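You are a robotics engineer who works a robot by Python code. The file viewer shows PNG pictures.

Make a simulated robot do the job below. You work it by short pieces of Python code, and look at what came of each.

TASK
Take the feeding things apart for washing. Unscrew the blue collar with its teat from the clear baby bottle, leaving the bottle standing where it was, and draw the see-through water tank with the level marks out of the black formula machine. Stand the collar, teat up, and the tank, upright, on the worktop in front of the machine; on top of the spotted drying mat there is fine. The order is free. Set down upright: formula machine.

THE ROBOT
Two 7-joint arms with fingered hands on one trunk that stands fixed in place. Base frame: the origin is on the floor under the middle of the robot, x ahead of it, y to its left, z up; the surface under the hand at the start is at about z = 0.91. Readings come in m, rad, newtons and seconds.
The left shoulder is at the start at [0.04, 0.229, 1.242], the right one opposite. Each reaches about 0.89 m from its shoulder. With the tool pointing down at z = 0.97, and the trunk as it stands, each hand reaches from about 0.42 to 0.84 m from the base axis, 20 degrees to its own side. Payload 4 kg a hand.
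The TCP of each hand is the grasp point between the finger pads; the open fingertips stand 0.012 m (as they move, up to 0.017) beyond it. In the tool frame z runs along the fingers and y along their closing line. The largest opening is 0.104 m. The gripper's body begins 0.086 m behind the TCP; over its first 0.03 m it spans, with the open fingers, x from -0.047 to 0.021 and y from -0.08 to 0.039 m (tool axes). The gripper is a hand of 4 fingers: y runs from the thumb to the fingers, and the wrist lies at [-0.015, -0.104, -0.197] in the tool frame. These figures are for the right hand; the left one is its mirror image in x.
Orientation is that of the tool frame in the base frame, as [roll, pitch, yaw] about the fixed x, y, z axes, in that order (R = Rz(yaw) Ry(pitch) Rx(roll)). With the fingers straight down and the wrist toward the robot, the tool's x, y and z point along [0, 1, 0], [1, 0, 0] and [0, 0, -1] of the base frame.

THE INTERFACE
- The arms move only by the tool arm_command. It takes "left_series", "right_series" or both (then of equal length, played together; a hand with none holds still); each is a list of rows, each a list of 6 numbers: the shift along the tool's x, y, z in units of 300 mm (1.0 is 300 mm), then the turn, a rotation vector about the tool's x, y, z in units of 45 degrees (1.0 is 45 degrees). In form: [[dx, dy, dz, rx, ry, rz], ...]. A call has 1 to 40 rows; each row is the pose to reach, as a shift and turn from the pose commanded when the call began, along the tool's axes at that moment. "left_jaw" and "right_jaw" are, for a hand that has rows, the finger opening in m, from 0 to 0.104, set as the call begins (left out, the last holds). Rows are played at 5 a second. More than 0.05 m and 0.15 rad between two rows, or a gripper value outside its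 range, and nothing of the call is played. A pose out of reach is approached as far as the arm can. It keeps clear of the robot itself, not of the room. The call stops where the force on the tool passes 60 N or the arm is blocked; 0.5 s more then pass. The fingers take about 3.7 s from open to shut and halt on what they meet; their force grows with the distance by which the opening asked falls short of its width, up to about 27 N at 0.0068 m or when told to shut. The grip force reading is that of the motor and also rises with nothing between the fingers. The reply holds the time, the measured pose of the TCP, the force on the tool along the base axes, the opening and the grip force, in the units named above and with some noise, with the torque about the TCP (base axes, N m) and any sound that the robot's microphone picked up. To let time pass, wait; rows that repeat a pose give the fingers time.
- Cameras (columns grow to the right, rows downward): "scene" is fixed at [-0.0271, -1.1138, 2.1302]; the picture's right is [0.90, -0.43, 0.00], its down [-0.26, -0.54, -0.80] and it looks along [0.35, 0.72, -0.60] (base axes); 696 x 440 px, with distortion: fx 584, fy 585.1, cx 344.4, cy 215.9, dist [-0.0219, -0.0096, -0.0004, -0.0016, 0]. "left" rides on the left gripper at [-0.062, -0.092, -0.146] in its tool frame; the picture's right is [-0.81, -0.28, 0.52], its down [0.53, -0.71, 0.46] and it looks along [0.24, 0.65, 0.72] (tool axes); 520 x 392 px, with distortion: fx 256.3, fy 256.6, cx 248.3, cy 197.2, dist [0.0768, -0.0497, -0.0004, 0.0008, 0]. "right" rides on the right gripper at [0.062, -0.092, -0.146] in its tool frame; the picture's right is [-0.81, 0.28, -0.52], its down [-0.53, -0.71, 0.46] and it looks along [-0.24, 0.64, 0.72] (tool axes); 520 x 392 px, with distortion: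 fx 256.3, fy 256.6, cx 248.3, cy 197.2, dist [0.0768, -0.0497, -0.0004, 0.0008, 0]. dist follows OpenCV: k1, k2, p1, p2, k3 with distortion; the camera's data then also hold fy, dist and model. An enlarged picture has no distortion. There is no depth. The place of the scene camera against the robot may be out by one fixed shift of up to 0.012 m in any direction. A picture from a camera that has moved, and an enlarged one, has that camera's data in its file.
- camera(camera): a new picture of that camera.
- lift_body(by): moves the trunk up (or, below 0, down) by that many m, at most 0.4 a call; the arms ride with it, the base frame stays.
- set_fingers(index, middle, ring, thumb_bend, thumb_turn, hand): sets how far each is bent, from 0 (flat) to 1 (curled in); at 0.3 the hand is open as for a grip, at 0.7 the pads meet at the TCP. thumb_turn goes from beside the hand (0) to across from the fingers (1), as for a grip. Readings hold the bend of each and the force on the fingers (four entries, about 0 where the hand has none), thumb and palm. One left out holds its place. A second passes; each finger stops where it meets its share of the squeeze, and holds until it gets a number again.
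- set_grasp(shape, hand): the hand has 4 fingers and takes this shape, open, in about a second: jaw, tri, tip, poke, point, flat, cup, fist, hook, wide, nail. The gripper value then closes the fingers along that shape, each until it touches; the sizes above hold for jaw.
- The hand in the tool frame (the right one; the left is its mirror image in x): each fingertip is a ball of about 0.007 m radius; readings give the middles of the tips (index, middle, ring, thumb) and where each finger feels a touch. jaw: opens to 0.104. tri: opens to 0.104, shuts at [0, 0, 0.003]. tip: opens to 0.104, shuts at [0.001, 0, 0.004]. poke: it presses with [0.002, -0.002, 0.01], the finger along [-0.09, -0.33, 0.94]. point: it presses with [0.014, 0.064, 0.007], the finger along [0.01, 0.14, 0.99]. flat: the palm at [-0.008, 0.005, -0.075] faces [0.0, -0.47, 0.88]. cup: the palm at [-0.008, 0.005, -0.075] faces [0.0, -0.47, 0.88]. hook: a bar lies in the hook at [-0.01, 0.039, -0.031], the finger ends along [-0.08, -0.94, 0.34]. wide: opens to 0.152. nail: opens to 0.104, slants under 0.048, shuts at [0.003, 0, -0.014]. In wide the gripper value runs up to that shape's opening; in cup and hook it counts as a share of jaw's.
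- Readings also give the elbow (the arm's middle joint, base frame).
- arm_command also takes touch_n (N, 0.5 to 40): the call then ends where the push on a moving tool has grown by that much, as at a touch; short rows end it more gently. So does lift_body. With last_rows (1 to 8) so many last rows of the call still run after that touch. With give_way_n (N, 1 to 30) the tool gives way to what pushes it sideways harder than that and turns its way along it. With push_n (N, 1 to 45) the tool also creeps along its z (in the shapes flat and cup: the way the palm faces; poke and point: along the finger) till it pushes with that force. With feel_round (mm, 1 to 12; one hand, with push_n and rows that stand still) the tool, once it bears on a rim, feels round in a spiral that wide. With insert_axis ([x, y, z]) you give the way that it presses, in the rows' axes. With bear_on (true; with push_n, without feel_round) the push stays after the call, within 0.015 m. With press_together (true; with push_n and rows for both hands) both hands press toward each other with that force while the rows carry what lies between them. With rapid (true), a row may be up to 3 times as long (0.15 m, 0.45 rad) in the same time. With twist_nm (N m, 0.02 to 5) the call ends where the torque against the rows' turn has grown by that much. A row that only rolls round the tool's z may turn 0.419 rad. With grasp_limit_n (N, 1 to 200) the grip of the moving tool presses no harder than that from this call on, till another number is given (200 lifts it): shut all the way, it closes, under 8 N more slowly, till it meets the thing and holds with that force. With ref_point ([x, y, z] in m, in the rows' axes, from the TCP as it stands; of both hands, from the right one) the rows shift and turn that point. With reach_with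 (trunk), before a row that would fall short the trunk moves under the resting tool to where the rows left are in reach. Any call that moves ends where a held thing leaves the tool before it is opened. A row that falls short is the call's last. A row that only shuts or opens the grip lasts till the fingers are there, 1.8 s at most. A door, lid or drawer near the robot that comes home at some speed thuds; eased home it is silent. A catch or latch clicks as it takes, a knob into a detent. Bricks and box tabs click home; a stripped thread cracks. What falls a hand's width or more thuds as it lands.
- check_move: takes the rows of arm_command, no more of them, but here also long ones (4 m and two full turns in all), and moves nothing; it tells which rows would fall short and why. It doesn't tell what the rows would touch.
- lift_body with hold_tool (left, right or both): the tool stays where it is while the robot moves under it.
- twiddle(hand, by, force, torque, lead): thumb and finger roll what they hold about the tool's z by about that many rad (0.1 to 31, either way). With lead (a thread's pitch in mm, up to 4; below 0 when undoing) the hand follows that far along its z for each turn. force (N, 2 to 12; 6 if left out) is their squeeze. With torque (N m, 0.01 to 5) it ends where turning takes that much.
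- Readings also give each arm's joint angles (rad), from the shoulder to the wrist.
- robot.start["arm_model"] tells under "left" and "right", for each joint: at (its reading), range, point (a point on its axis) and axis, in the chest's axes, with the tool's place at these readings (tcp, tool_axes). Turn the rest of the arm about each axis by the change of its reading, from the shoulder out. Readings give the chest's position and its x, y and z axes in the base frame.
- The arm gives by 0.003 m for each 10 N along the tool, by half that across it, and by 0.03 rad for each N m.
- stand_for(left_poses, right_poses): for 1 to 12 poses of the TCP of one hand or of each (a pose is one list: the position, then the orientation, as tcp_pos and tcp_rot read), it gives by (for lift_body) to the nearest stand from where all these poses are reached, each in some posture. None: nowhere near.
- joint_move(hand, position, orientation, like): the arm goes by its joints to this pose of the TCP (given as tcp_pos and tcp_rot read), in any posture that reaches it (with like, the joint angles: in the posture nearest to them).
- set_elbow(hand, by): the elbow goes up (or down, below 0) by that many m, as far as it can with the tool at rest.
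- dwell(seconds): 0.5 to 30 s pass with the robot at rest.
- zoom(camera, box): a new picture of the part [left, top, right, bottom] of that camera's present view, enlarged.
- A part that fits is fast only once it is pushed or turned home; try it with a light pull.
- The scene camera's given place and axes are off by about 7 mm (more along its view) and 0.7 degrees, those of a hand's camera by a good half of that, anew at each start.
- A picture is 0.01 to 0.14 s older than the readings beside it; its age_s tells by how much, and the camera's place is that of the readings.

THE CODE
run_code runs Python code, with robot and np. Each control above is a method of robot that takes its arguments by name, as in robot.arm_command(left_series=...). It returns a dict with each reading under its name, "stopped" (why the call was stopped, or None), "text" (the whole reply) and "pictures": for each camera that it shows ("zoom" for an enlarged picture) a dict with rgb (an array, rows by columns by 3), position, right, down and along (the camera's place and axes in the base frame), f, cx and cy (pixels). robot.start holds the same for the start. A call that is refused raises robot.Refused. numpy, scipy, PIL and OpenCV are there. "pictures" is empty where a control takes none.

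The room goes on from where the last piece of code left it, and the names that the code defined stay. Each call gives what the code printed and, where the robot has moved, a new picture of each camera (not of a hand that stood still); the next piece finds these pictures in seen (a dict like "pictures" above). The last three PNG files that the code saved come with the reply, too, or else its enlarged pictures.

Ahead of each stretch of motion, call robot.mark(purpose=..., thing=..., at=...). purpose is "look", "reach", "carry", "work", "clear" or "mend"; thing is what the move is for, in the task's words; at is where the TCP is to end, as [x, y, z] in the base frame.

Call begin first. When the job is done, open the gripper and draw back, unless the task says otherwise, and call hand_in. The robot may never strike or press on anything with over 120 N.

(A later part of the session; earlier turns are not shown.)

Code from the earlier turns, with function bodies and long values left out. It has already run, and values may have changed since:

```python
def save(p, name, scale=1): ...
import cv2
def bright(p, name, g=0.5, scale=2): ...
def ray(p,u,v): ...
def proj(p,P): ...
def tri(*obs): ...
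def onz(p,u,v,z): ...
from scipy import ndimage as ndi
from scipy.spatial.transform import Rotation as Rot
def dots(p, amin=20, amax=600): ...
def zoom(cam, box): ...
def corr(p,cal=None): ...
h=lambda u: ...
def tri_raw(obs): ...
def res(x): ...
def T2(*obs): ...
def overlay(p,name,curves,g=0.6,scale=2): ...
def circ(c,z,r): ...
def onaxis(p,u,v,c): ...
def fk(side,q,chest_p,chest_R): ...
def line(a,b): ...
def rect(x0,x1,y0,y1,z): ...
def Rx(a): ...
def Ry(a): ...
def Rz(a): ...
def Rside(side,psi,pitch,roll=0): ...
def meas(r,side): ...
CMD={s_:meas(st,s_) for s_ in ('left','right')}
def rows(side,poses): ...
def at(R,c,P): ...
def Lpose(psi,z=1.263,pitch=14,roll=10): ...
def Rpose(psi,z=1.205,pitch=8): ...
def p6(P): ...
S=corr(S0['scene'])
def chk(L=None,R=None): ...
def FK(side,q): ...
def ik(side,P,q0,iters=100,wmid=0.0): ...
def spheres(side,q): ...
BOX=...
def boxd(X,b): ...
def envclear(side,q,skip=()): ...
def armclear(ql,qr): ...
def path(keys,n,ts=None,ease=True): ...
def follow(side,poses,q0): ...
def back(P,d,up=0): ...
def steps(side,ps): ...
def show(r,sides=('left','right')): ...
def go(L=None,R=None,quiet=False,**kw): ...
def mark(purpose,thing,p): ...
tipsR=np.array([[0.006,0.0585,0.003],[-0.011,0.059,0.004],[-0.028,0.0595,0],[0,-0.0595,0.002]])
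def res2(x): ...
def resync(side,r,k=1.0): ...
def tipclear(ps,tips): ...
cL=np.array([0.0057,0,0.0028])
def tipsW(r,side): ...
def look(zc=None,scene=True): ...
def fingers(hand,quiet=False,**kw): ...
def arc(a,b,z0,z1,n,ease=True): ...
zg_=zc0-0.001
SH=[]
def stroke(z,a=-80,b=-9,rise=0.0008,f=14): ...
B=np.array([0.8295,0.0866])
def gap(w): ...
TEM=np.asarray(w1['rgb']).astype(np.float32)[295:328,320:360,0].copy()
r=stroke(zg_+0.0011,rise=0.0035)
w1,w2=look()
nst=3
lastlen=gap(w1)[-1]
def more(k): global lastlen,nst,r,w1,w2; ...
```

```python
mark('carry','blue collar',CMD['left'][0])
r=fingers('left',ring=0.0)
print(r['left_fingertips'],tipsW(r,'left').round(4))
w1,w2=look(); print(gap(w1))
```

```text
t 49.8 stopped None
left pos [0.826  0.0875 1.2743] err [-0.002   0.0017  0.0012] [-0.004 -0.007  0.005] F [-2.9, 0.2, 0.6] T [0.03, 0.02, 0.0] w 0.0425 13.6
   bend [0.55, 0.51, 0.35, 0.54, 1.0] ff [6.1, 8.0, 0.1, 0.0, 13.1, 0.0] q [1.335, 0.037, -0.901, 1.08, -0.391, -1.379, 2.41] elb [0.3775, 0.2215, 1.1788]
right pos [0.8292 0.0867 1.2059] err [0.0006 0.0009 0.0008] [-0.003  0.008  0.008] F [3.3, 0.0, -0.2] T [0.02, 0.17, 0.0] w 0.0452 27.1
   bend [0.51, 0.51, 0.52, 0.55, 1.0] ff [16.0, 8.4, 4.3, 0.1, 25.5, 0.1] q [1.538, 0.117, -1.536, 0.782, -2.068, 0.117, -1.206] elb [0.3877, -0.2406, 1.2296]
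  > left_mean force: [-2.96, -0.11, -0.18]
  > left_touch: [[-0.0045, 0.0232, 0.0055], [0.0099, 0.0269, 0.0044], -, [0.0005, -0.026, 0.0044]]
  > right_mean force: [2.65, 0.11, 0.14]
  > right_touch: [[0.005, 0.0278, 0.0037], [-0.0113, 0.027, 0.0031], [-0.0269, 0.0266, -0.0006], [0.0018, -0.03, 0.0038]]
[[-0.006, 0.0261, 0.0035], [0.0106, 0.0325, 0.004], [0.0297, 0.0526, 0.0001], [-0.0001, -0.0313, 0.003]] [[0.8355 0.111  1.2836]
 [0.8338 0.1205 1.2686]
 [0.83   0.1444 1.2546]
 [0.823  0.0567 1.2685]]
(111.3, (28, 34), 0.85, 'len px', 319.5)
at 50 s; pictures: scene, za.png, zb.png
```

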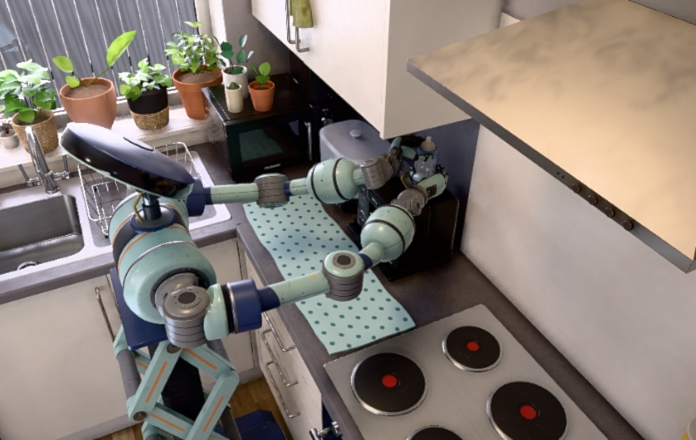

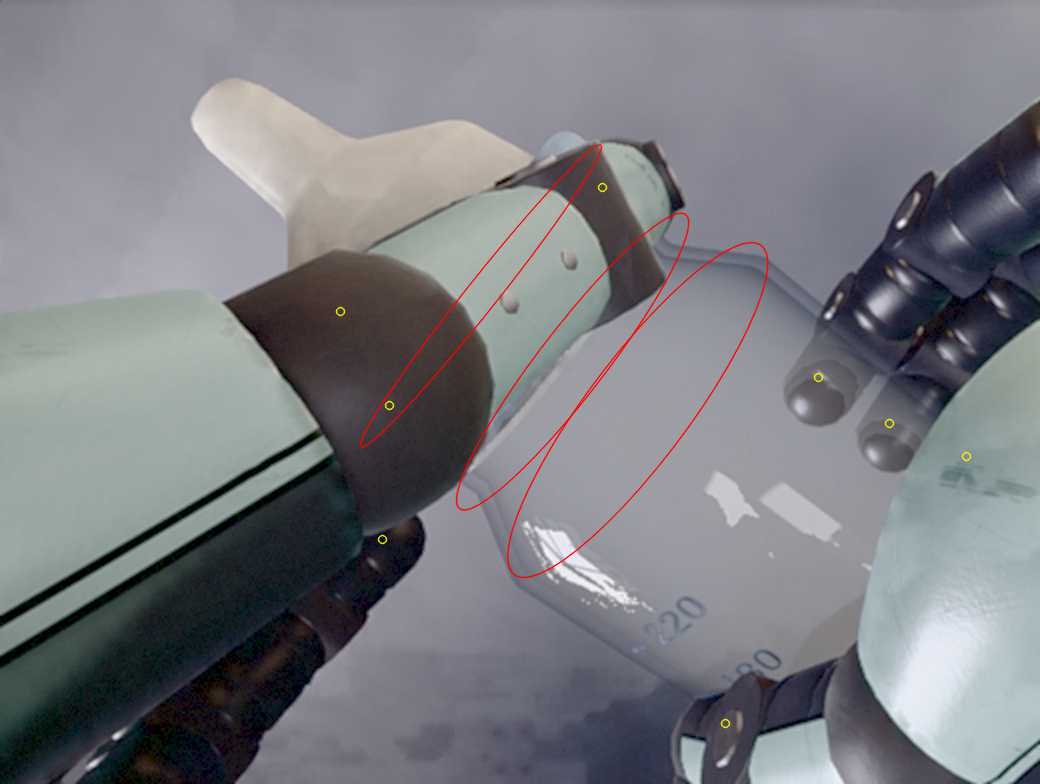

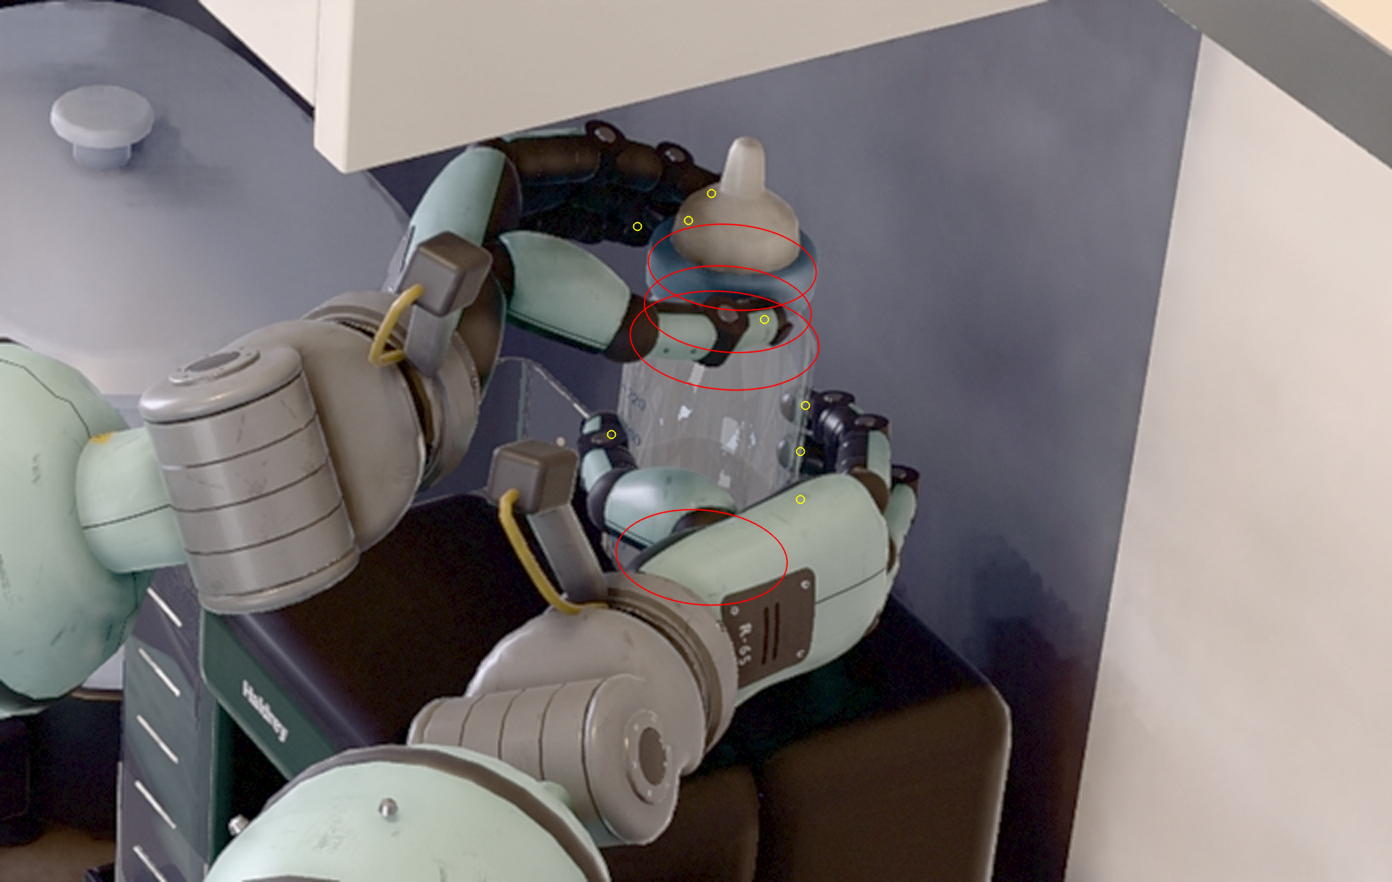

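```python
zt=(CMD['left'][0]+CMD['left'][1]@cL)[2]
def Lat(P,psi,pitch,roll=10): return at(Rside('left',psi,pitch,roll),cL,P)
ps=[Lat([B[0]-0.001,B[1],zt+0.003],-9,14),Lat([B[0]-0.0015,B[1],zt+0.007],-9,14),Lat([B[0]-0.0015,B[1],zt+0.011],-9,13.3),Lat([B[0]-0.0015,B[1],zt+0.015],-9,12.2),Lat([B[0]-0.002,B[1],zt+0.019],-9,11)]
print([round((p+R@np.array([-0.062,-0.092,-0.146]))[2],4) for p,R in ps])
mark('carry','blue collar',ps[-1][0])
r=go(L=ps,touch_n=8)
print(r['left_fingertips'],tipsW(r,'left').round(4))
w1=zoom('right',[20,80,280,330]); bright(w1,'za.png',0.5); w2=zoom('scene',[365,120,481,220]); bright(w2,'zb.png',0.6)
```

```text
[1.3552, 1.3592, 1.3616, 1.363, 1.3642]
t 51.1 stopped None
left pos [0.8239 0.085  1.2935] err [-0.0018 -0.0009  0.0015] [ 0.005 -0.001  0.008] F [0.2, -0.5, -0.5] T [-0.04, 0.06, -0.02] w 0.0419 12.2
   bend [0.55, 0.51, 0.32, 0.53, 1.0] ff [5.2, 7.3, 0.1, 0.0, 12.2, 0.0] q [1.347, 0.037, -0.897, 1.087, -0.417, -1.368, 2.431] elb [0.3781, 0.2182, 1.1833]
right pos [0.8284 0.0879 1.2058] err [-0.0002  0.0021  0.0007] [-0.004  0.005  0.007] F [-0.8, -0.5, 1.7] T [0.05, 0.04, 0.01] w 0.0452 27.0
   bend [0.51, 0.51, 0.51, 0.56, 1.0] ff [14.1, 8.8, 4.0, 0.0, 27.2, 0.0] q [1.534, 0.117, -1.531, 0.78, -2.075, 0.115, -1.206] elb [0.3877, -0.2406, 1.2296]
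  > left_touch: [[-0.0053, 0.0219, 0.0057], [0.0097, 0.0271, 0.0053], -, [0.001, -0.0247, 0.0043]]
  > right_touch: [[0.0063, 0.0269, 0.0044], [-0.0107, 0.027, 0.0028], [-0.0274, 0.0283, -0.0012], [-0.0018, -0.0309, 0.002]]
  > left joints allow a turn about the tool's z of: [2.793, -1.745]
[[-0.006, 0.0261, 0.0035], [0.0106, 0.0325, 0.004], [0.0287, 0.0576, -0.0011], [-0.0002, -0.0303, 0.0024]] [[0.8329 0.1085 1.3032]
 [0.8319 0.1181 1.2882]
 [0.8285 0.1468 1.2761]
 [0.8209 0.0553 1.2879]]
at 51 s; pictures: scene, left, za.png, zb.png
```

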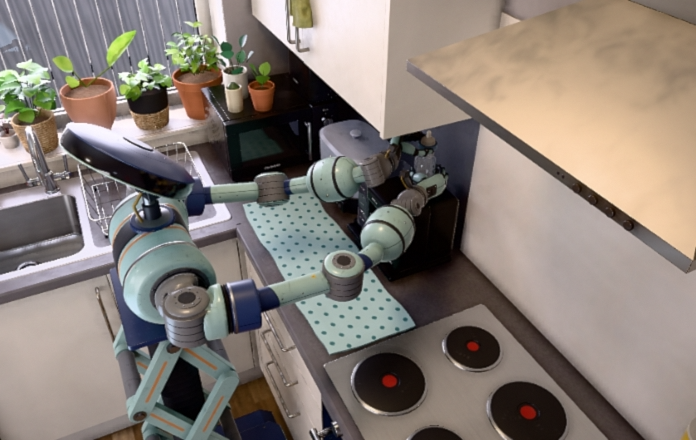

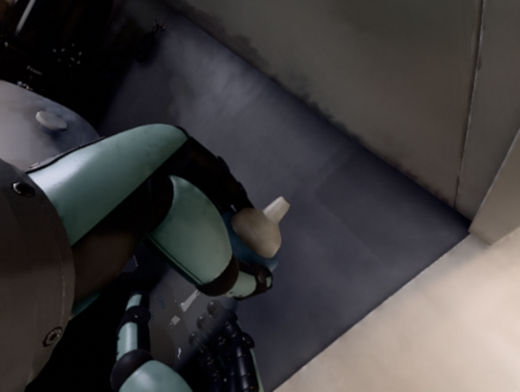

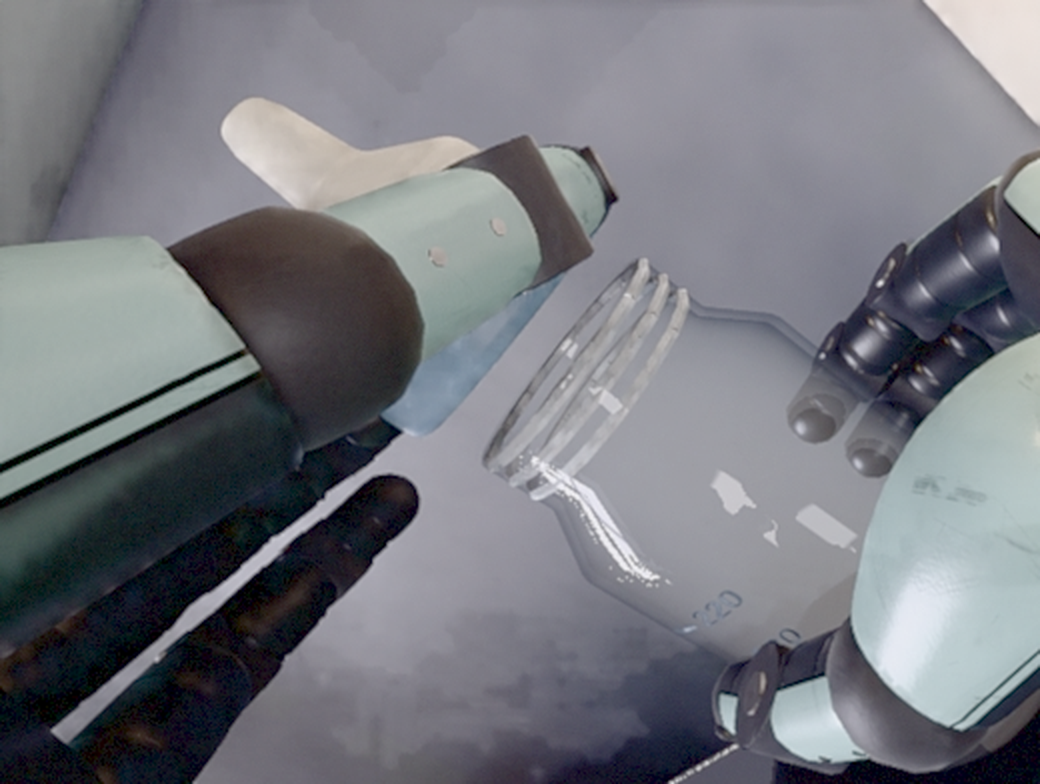

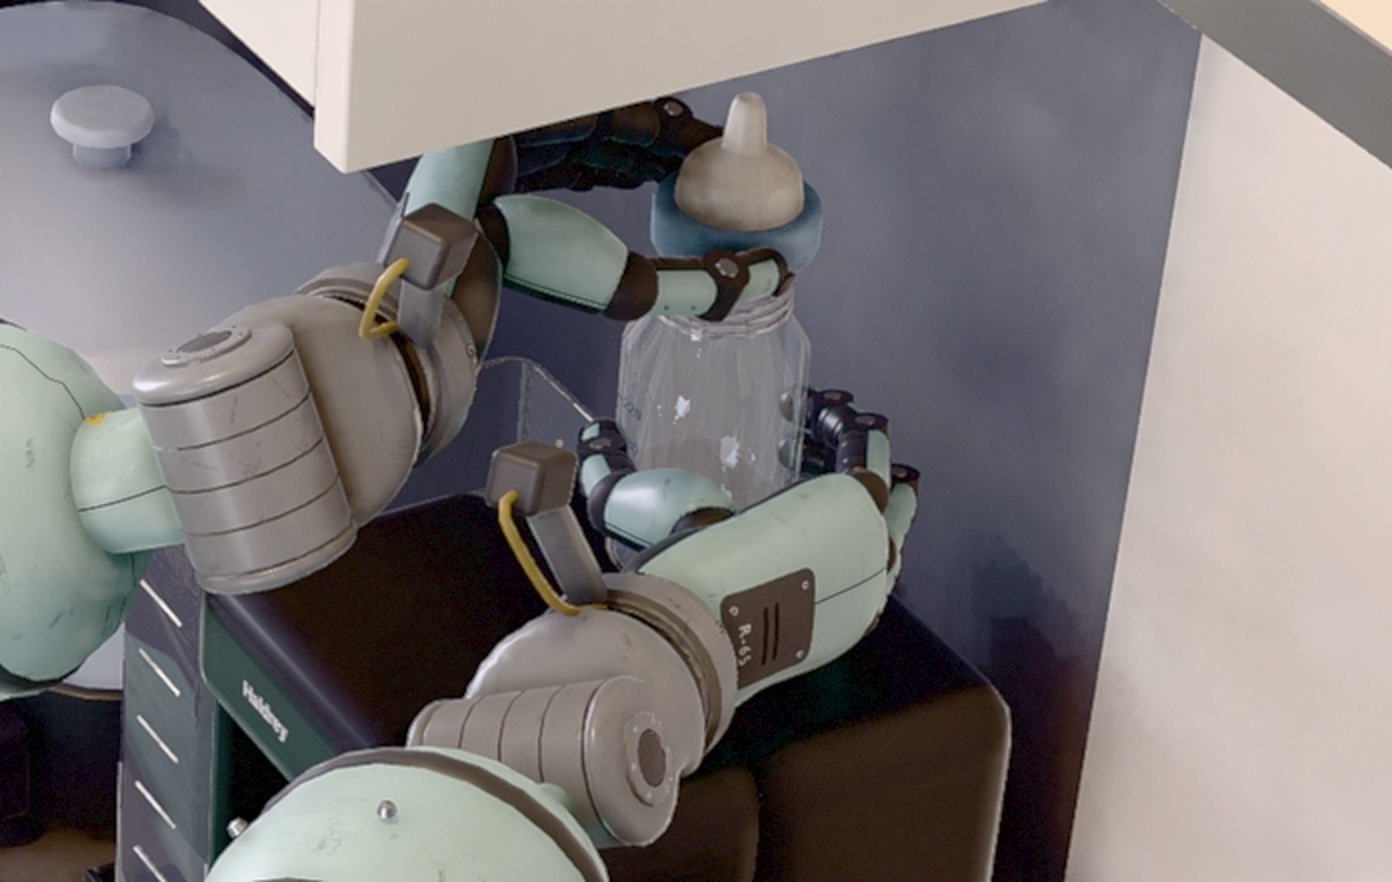

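```python
resync('left',r,0.6)
zt=(CMD['left'][0]+CMD['left'][1]@cL)[2]
PC=np.array([0.535,0.045])
keysL=[CMD['left'],Lat([0.745,0.105,zt-0.001],-18,11),Lat([0.62,0.11,1.25],-33,13),Lat([0.55,0.08,1.13],-43,18,12),Lat([*PC,0.975],-45,28,16)]
pl=path(keysL,28)
R0_=CMD['right']
keysR=[R0_,back(R0_,0.07,0.002),(np.array([0.69,-0.17,1.23]),Rside('right',66,10))]
pr=[R0_]*8+path(keysR,20)
print(steps('left',pl),steps('right',pr))
fr=follow('right',pr,r['right_joint angles']); fl=follow('left',pl,r['left_joint angles'])
for (a,ea),(b,eb),P in list(zip(fl,fr,pl))[1::2]: print(P[0].round(3),a.round(2),round(ea,3),envclear('left',a),FK('left',a)[2][3].round(2),'|',round(eb,3),envclear('right',b),armclear(a,b))
print(tipclear(pr,tipsR))
print(chk(L=pl+[Lat([*PC,0.925],-45,28,16)],R=pr+[pr[-1]]))
```

```text
(0.027322555254703403, 0.04705307477940131) (0.019332986934854524, 0.011468743583211581)
[0.808 0.091 1.293] [ 1.31  0.1  -0.89  1.23 -0.39 -1.4   2.39] 0.0 (0.013, 'cam', 'cab') [0.39 0.24 1.17] | 0.0 (0.014, 'tipR', 'mach') (0.031, 'j7', 'cam')
[0.782 0.098 1.293] [ 1.25  0.17 -0.87  1.41 -0.35 -1.44  2.34] 0.0 (0.014, 'cam', 'cab') [0.39 0.27 1.15] | 0.0 (0.014, 'tipR', 'mach') (0.036, 'th3', 'th1')
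[0.75  0.104 1.292] [ 1.2   0.26 -0.85  1.61 -0.3  -1.47  2.29] 0.0 (0.027, 'cam', 'cab') [0.38 0.29 1.13] | 0.0 (0.014, 'tipR', 'mach') (0.043, 'th2', 'cam')
[0.711 0.107 1.289] [ 1.14  0.34 -0.83  1.81 -0.23 -1.51  2.25] 0.0 (0.064, 'cam', 'cab') [0.37 0.32 1.12] | 0.0 (0.014, 'tipR', 'mach') (0.041, 'th3', 'cam')
[0.666 0.109 1.277] [ 1.07  0.42 -0.8   2.01 -0.16 -1.54  2.22] 0.0 (0.079, 'knI', 'cab') [0.35 0.35 1.1 ] | 0.0 (0.017, 'tipR', 'mach') (0.077, 'th3', 'cam')
[0.625 0.11  1.26 ] [ 0.99  0.51 -0.78  2.18 -0.1  -1.54  2.21] 0.0 (0.08, 'tipR', 'mach') [0.33 0.38 1.09] | 0.0 (0.022, 'tipR', 'mach') (0.121, 'th3', 'wristA')
[0.593 0.106 1.232] [ 0.91  0.58 -0.79  2.3  -0.08 -1.5   2.22] 0.0 (0.061, 'tipR', 'mach') [0.31 0.4  1.07] | 0.0 (0.026, 'tipR', 'mach') (0.15, 'tipI', 'th3')
[0.566 0.094 1.188] [ 0.8   0.63 -0.84  2.37 -0.12 -1.44  2.24] 0.0 (0.05, 'tipR', 'mach') [0.28 0.41 1.05] | 0.0 (0.032, 'tipR', 'mach') (0.166, 'tipI', 'th3')
[0.55  0.081 1.142] [ 0.71  0.65 -0.9   2.39 -0.21 -1.37  2.27] 0.0 (0.058, 'tipI', 'mach') [0.26 0.42 1.03] | 0.0 (0.056, 'tipR', 'mach') (0.187, 'tipI', 'th3')
[0.543 0.071 1.1  ] [ 0.65  0.66 -0.97  2.36 -0.29 -1.31  2.28] 0.0 (0.063, 'tipI', 'mach') [0.24 0.42 1.02] | 0.0 (0.073, 'th3', 'mach') (0.212, 'tipI', 'th3')
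[0.538 0.062 1.062] [ 0.6   0.66 -1.02  2.32 -0.36 -1.26  2.29] 0.0 (0.067, 'tipI', 'mach') [0.23 0.42 1.01] | 0.0 (0.092, 'th3', 'mach') (0.24, 'tipI', 'th3')
[0.535 0.054 1.027] [ 0.56  0.65 -1.06  2.27 -0.41 -1.23  2.29] 0.0 (0.069, 'tipI', 'mach') [0.22 0.42 1.  ] | 0.0 (0.111, 'th3', 'mach') (0.267, 'tipI', 'th3')
[0.534 0.048 1.   ] [ 0.54  0.63 -1.1   2.22 -0.45 -1.21  2.29] 0.0 (0.059, 'bulb', 'top') [0.22 0.41 1.  ] | 0.0 (0.127, 'th3', 'mach') (0.29, 'tipI', 'th3')
[0.534 0.044 0.981] [ 0.53  0.62 -1.12  2.18 -0.48 -1.19  2.3 ] 0.0 (0.045, 'th3', 'top') [0.22 0.41 0.99] | 0.0 (0.137, 'th3', 'mach') (0.305, 'tipI', 'th3')
[0.019 0.019 0.019 0.019 0.019 0.019 0.019 0.019 0.019 0.021 0.025 0.031 0.04  0.051 0.064 0.078 0.094 0.111 0.129 0.146 0.163 0.18  0.196 0.211 0.224 0.235 0.244 0.25 ]
every row is in reach
left fingertips at the last pose, as now bent (base frame): [[0.557, 0.055, 0.94], [0.56, 0.068, 0.927], [0.574, 0.096, 0.921], [0.513, 0.026, 0.922]]
right fingertips at the last pose, as now bent (base frame): [[0.714, -0.175, 1.234], [0.714, -0.178, 1.217], [0.712, -0.184, 1.202], [0.653, -0.149, 1.226]]
at 51 s; pictures: scene
```

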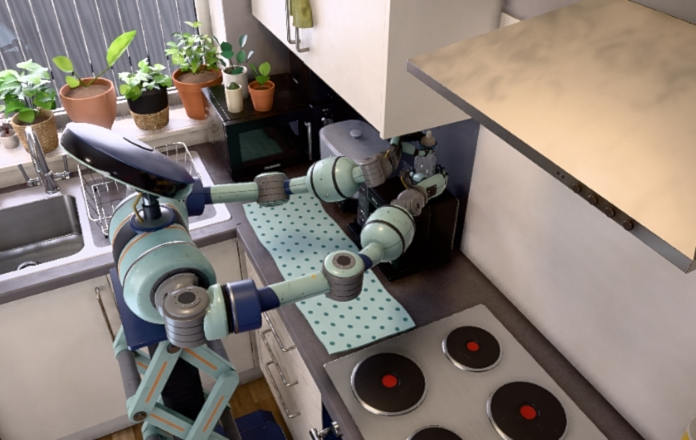

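```python
BOX['sinktop']=([-1,0.42,0],[1,1.1,0.915]); BOX['rack']=([-0.1,0.55,0],[0.32,1.0,1.05]); BOX['trunk']=([-0.15,-0.13,0.3],[0.15,0.13,1.35])
print('rack',onz(S,108,238,0.92),onz(S,197,212,0.92),onz(S,160,250,0.91))
def planC(PC,psi,n=28):
    keys=[CMD['left'],Lat([0.745,0.105,zt-0.001],-18,11),Lat([0.63,0.095,1.25],-26,13),Lat([0.57,PC[1]+0.025,1.13],psi,18,12),Lat([*PC,0.975],psi,28,16)]
    return path(keys,n)
for PC,psi in [((0.56,0.03),-30),((0.56,0.03),-20),((0.57,0.02),-25),((0.56,0.03),-40)]:
    pl=planC(PC,psi); fl=follow('left',pl+[Lat([*PC,0.927],psi,28,16)],r['left_joint angles'])
    q=fl[-1][0]; sp=spheres('left',q)
    print(PC,psi,q.round(2),max(e for a,e in fl).round(3),max(a[3] for a,e in fl).round(2),sp['elbow'][0].round(3),sp['bulb'][0].round(3),{n:round(min(boxd(X,b) for b in BOX.values())-rr,3) for n,(X,rr) in sp.items() if n in('elbow','bulb','wristA','wristB','j7','heel')}, min(armclear(a,b) for (a,_),(b,_) in zip(fl,fr)))
```

```text
rack [-0.071  0.552  0.92 ] [0.2289 0.5648 0.92  ] [0.071  0.4298 0.91  ]
(0.56, 0.03) -30 [ 0.61  0.43 -1.29  1.93 -0.63 -1.47  2.5 ] 0.0 2.26 [0.248 0.345 0.978] [0.311 0.143 0.984] {'elbow': 0.028, 'bulb': 0.008, 'wristA': 0.015, 'wristB': 0.058, 'j7': 0.026, 'heel': 0.021} (0.02, 'j7', 'cam')
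(0.56, 0.03) -20 [ 0.64  0.32 -1.33  1.86 -0.66 -1.68  2.54] 0.0 2.21 [0.261 0.31  0.975] [0.316 0.106 0.984] {'elbow': 0.023, 'bulb': 0.006, 'wristA': 0.015, 'wristB': 0.058, 'j7': 0.026, 'heel': 0.021} (0.02, 'j7', 'cam')
(0.57, 0.02) -25 [ 0.65  0.34 -1.32  1.85 -0.63 -1.57  2.52] 0.0 2.23 [0.263 0.317 0.978] [0.323 0.114 0.985] {'elbow': 0.024, 'bulb': 0.006, 'wristA': 0.015, 'wristB': 0.058, 'j7': 0.026, 'heel': 0.021} (0.02, 'j7', 'cam')
(0.56, 0.03) -40 [ 0.56  0.52 -1.21  1.98 -0.59 -1.22  2.44] 0.0 2.3 [0.23  0.374 0.98 ] [0.309 0.177 0.985] {'elbow': 0.01, 'bulb': 0.009, 'wristA': 0.016, 'wristB': 0.058, 'j7': 0.026, 'heel': 0.021} (0.02, 'j7', 'cam')
at 51 s; pictures: none, as the robot has not moved
```

```python
PC=np.array([0.55,0.035]); psC=-32
keys=[CMD['left'],Lat([0.745,0.108,zt-0.001],-19,11),Lat([0.63,0.105,1.25],-29,13),Lat([0.565,PC[1]+0.03,1.13],psC,19,12),Lat([*PC,0.98],psC,29,16)]
pl=path(keys,28); fl=follow('left',pl,r['left_joint angles'])
print(min(armclear(a,b) for (a,_),(b,_) in zip(fl,fr)), min(envclear('left',a) for a,_ in fl[4:]))
t=chk(L=pl,R=pr); print(t[:60])
if t.startswith('every'):
    mark('carry','blue collar',pl[-1][0])
    r=go(L=pl,R=pr,right_jaw=0.104)
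    print(r['left_fingertips'],tipsW(r,'left').round(4))
    w2=zoom('scene',[250,130,470,330]); bright(w2,'zb.png',0.7)
```

```text
(0.02, 'j7', 'cam') (0.016, 'cam', 'cab')
every row is in reach
left fingertips at the last pose, as n
t 57.2 stopped None
left pos [0.5498 0.0353 0.9869] err [0.0005 0.0017 0.0008] [-0.003 -0.001 -0.005] F [-0.7, 0.4, 0.0] T [-0.01, -0.02, -0.01] w 0.0419 12.0
   bend [0.55, 0.51, 0.32, 0.53, 1.0] ff [5.1, 7.5, 0.0, 0.1, 12.0, 0.0] q [0.651, 0.469, -1.232, 2.105, -0.529, -1.525, 2.363] elb [0.2417, 0.3568, 0.9913]
right pos [ 0.6833 -0.1667  1.2281] err [-0.0067  0.0033 -0.0019] [ 0.002 -0.008 -0.013] F [0.1, 0.1, 0.1] T [0.05, 0.02, -0.02] w 0.0948 0.0
   bend [0.3, 0.3, 0.3, 0.36, 0.98] ff [0.1, 0.0, 0.0, 0.0, 0.1, 0.0] q [1.222, 0.965, -1.072, 1.819, -2.424, 0.473, -0.995] elb [0.2497, -0.4976, 1.1815]
  > left_touch: [[-0.0055, 0.0219, 0.0048], [0.01, 0.0277, 0.0047], -, [0.0, -0.0249, 0.0041]]
  > left joints allow a turn about the tool's z of: [3.491, -1.745]
  > right joints allow a turn about the tool's z of: [2.618, -2.618]
[[-0.006, 0.0261, 0.0035], [0.0106, 0.0325, 0.004], [0.0287, 0.0576, -0.0011], [-0.0002, -0.0303, 0.0024]] [[0.5702 0.0502 0.9965]
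 [0.5705 0.0626 0.9838]
 [0.578  0.0923 0.977 ]
 [0.5327 0.0116 0.9787]]
at 57 s; pictures: scene, right, left, zb.png
```

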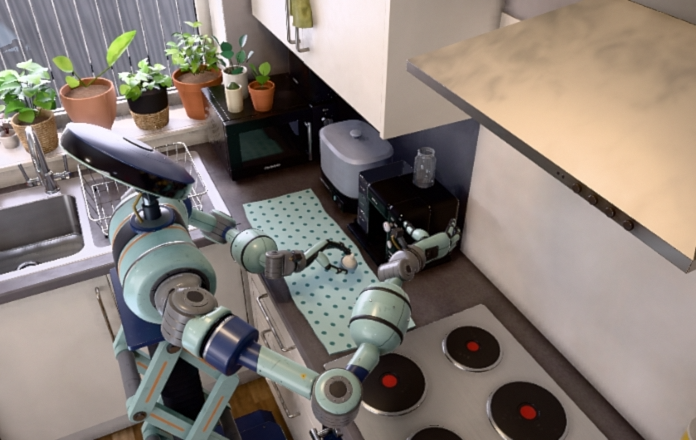

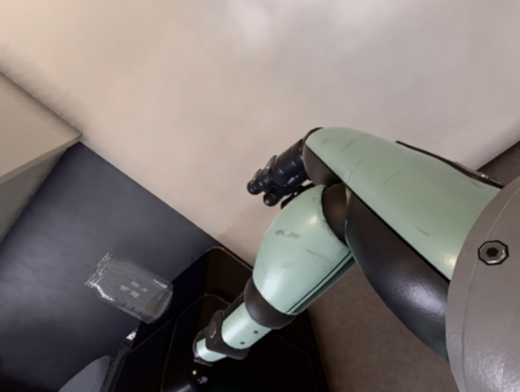

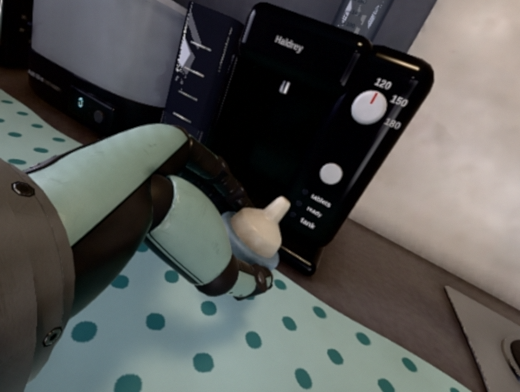

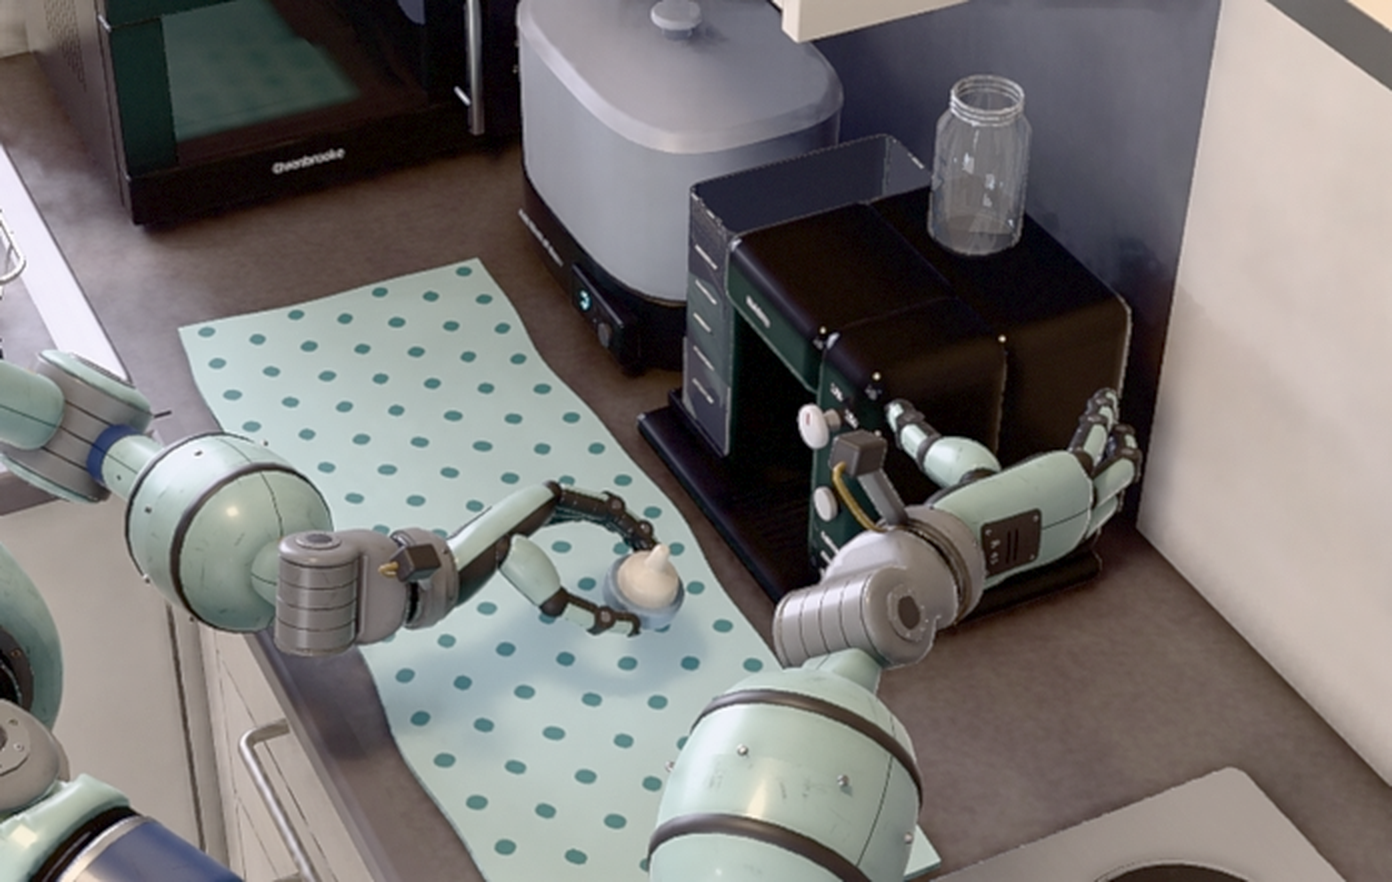

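```python
q,e=ik('left',Lat([*PC,0.927],psC,29,16),r['left_joint angles']); sp=spheres('left',q)
print(q.round(2),{n:(X.round(3),round(min(boxd(X,b) for b in BOX.values())-rr,3)) for n,(X,rr) in sp.items() if n in('elbow','bulb','bulb2','wristA','j7','heel','knR')})
# collar frame in tool, from the moment it came free
pF=np.array([0.826,0.0875,1.2743]); RF=Rot.from_rotvec([-0.004,-0.007,0.005]).as_matrix()@Rside('left',-9,14,10)
p,R=meas(r,'left')
def moved(C): return (np.array(C)-pF)@RF@R.T+p
Bf=[0.8295,0.0866]
cs=[moved(circ(Bf,1.2602,0.0273)),moved(circ(Bf,1.2762,0.0273)),moved([[*Bf,1.3132]])]
print('lowest',cs[0][:,2].min())
a=zoom('scene',[300,225,390,295]); overlay(a,'za.png',cs+[[x] for x in tipsW(r,'left')],g=0.8)
b=zoom('left',[190,170,330,310]); overlay(b,'zb.png',cs,g=0.6)
```

```text
[ 0.59  0.46 -1.28  1.98 -0.62 -1.44  2.47] {'elbow': (array([0.24 , 0.357, 0.978]), 0.019), 'bulb': (array([0.303, 0.155, 0.987]), 0.013), 'bulb2': (array([0.293, 0.188, 0.985]), 0.017), 'wristA': (array([0.329, 0.051, 0.97 ]), 0.019), 'j7': (array([0.387, 0.059, 0.978]), 0.029), 'heel': (array([0.429, 0.063, 0.968]), 0.023), 'knR': (array([0.494, 0.102, 0.948]), 0.022)}
lowest 0.9647361644309418
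at 60 s; pictures: za.png, zb.png
```

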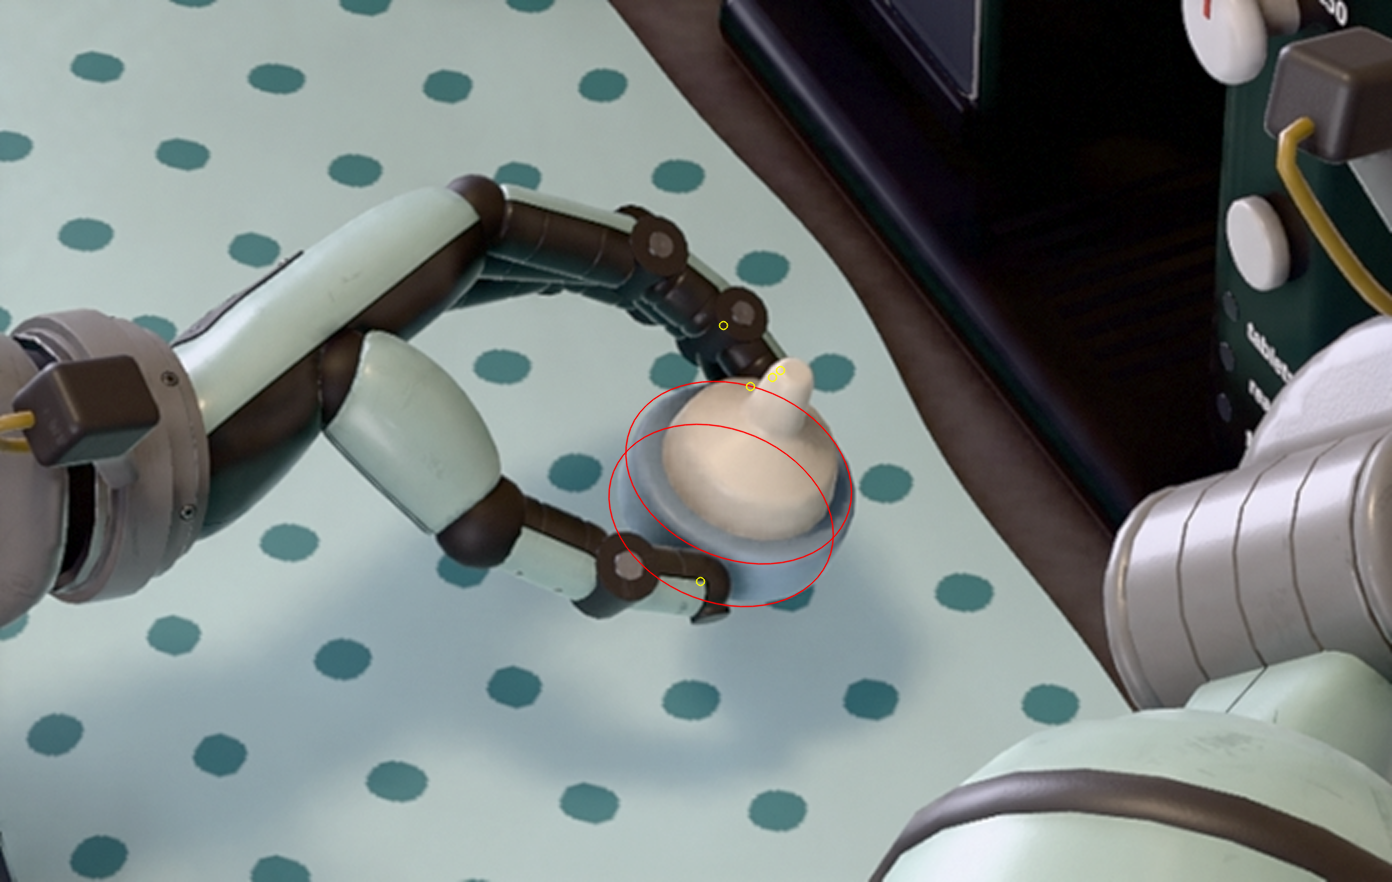

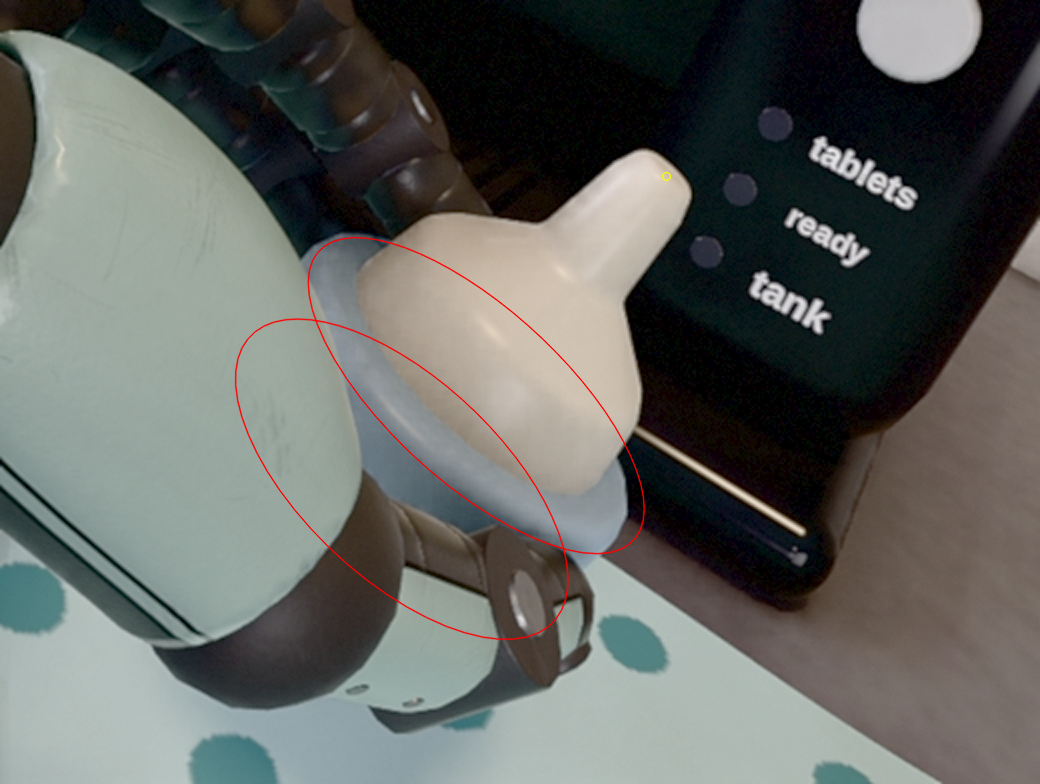

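```python
PC=np.array([0.543,0.033])
zs=[0.975,0.97,0.965,0.96,0.955,0.95,0.945,0.94,0.936,0.933,0.931,0.929,0.927,0.925]
P0=(CMD['left'][0]+CMD['left'][1]@cL)
ps=[Lat([*(P0[:2]+(PC-P0[:2])*min(1,(i+1)/8)),z],psC,29,16) for i,z in enumerate(zs)]
mark('carry','blue collar',ps[-1][0])
r=go(L=ps,touch_n=3)
print(tipsW(r,'left').round(4))
p,R=meas(r,'left'); cs=[moved(circ(Bf,1.2602,0.0273)),moved(circ(Bf,1.2762,0.0273)),moved([[*Bf,1.3132]])]
print('lowest',cs[0][:,2].min())
a=zoom('scene',[295,232,385,302]); overlay(a,'za.png',cs,g=0.8)
```

```text
t 63.4 stopped None
left pos [0.5417 0.0344 0.9326] err [-0.0006  0.0028  0.0015] [-0.007 -0.003 -0.003] F [-0.3, 0.0, 1.7] T [-0.02, -0.04, 0.04] w 0.0419 13.0
   bend [0.55, 0.51, 0.32, 0.53, 1.0] ff [6.6, 7.3, 0.0, 0.0, 12.0, 0.0] q [0.588, 0.471, -1.295, 2.002, -0.628, -1.456, 2.475] elb [0.2248, 0.3601, 0.9794]
right pos [ 0.6839 -0.1667  1.2296] err [-0.0061  0.0033 -0.0004] [ 0.002 -0.007 -0.024] F [-0.5, 0.8, 0.9] T [0.03, -0.01, 0.0] w 0.0948 0.1
   bend [0.3, 0.3, 0.3, 0.36, 0.98] ff [0.0, 0.0, 0.1, 0.0, 0.0, 0.1] q [1.216, 0.962, -1.065, 1.82, -2.44, 0.487, -0.984] elb [0.2517, -0.4955, 1.1813]
  > left_touch: [[-0.0051, 0.0232, 0.0055], [0.01, 0.0281, 0.0051], -, [0.0006, -0.0252, 0.0046]]
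  > left joints allow a turn about the tool's z of: [3.491, -2.269]
[[0.5637 0.0503 0.9422]
 [0.5624 0.0618 0.9295]
 [0.5698 0.0914 0.9226]
 [0.5246 0.0106 0.9244]]
lowest 0.9105416470156065
at 64 s; pictures: scene, left, za.png
```

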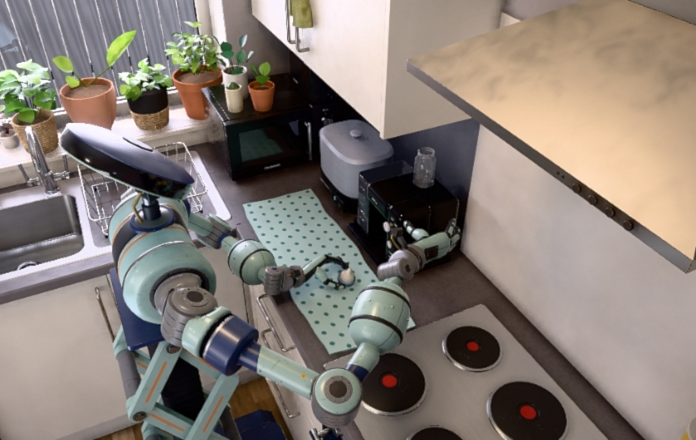

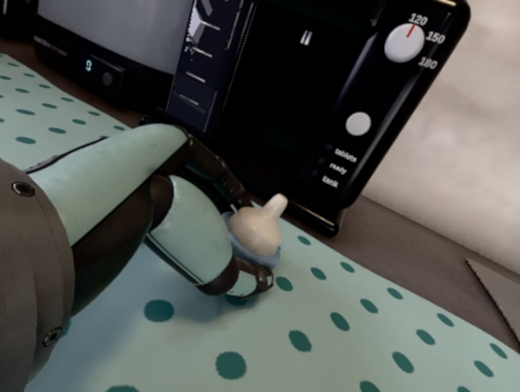

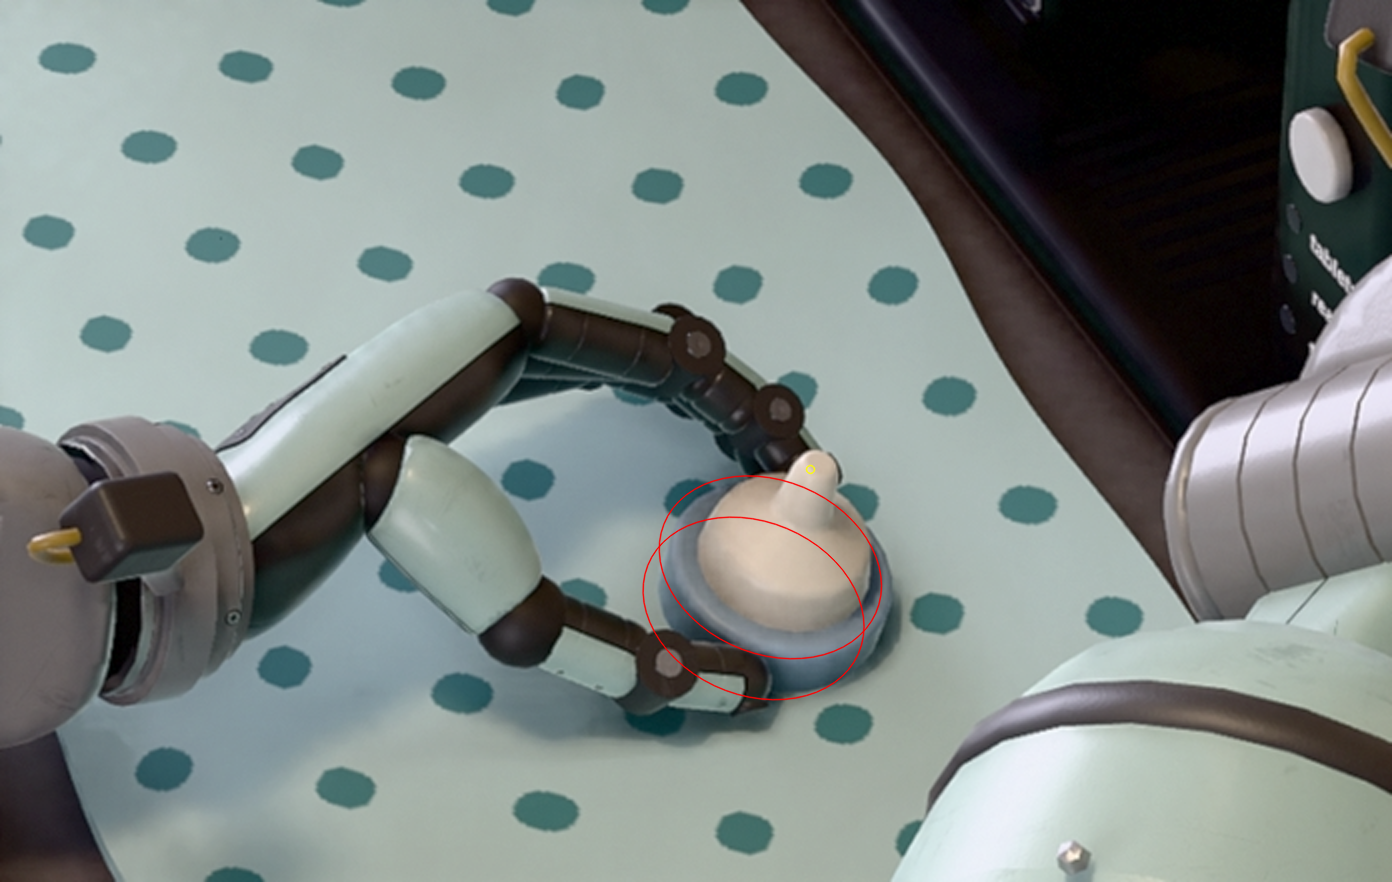

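```python
mark('clear','blue collar',CMD['left'][0])
r=go(L=[CMD['left']],left_jaw=0.076)
print(r['left_fingertips'],tipsW(r,'left').round(4))
a=zoom('scene',[295,232,385,302]); bright(a,'za.png',0.8)
b=zoom('left',[130,0,300,160]); bright(b,'zb.png',0.42)
```

```text
t 65.7 stopped None
left pos [0.5416 0.0334 0.9322] err [-0.0007  0.0018  0.0011] [-0.01   0.    -0.003] F [-0.2, 1.3, 3.0] T [-0.16, 0.16, 0.01] w 0.0789 0.1
   bend [0.41, 0.4, 0.3, 0.38, 0.97] ff [0.1, 0.0, 0.0, 0.1, 0.1, 0.0] q [0.588, 0.471, -1.292, 2.002, -0.623, -1.454, 2.478] elb [0.2248, 0.3601, 0.9794]
right pos [ 0.684  -0.1667  1.2295] err [-0.006   0.0033 -0.0005] [ 0.002 -0.007 -0.024] F [-0.1, -0.4, 0.1] T [0.0, 0.01, 0.03] w 0.0948 0.1
   bend [0.3, 0.3, 0.3, 0.36, 0.98] ff [0.1, 0.0, 0.0, 0.0, 0.0, 0.0] q [1.216, 0.962, -1.065, 1.82, -2.44, 0.487, -0.984] elb [0.2517, -0.4955, 1.1813]
  > left_mean force: [0.17, 1.02, 2.13]
  > right_mean force: [-0.01, -0.17, 0.13]
  > left joints allow a turn about the tool's z of: [3.491, -2.269]
[[-0.0063, 0.0446, 0.0032], [0.0104, 0.0467, 0.0044], [0.0278, 0.0599, 0.0002], [-0.0022, -0.0506, 0.0029]] [[ 0.5734  0.0621  0.9464]
 [ 0.5715  0.071   0.9322]
 [ 0.5723  0.0911  0.9226]
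 [ 0.5126 -0.0067  0.9208]]
at 67 s; pictures: scene, left, za.png, zb.png
```

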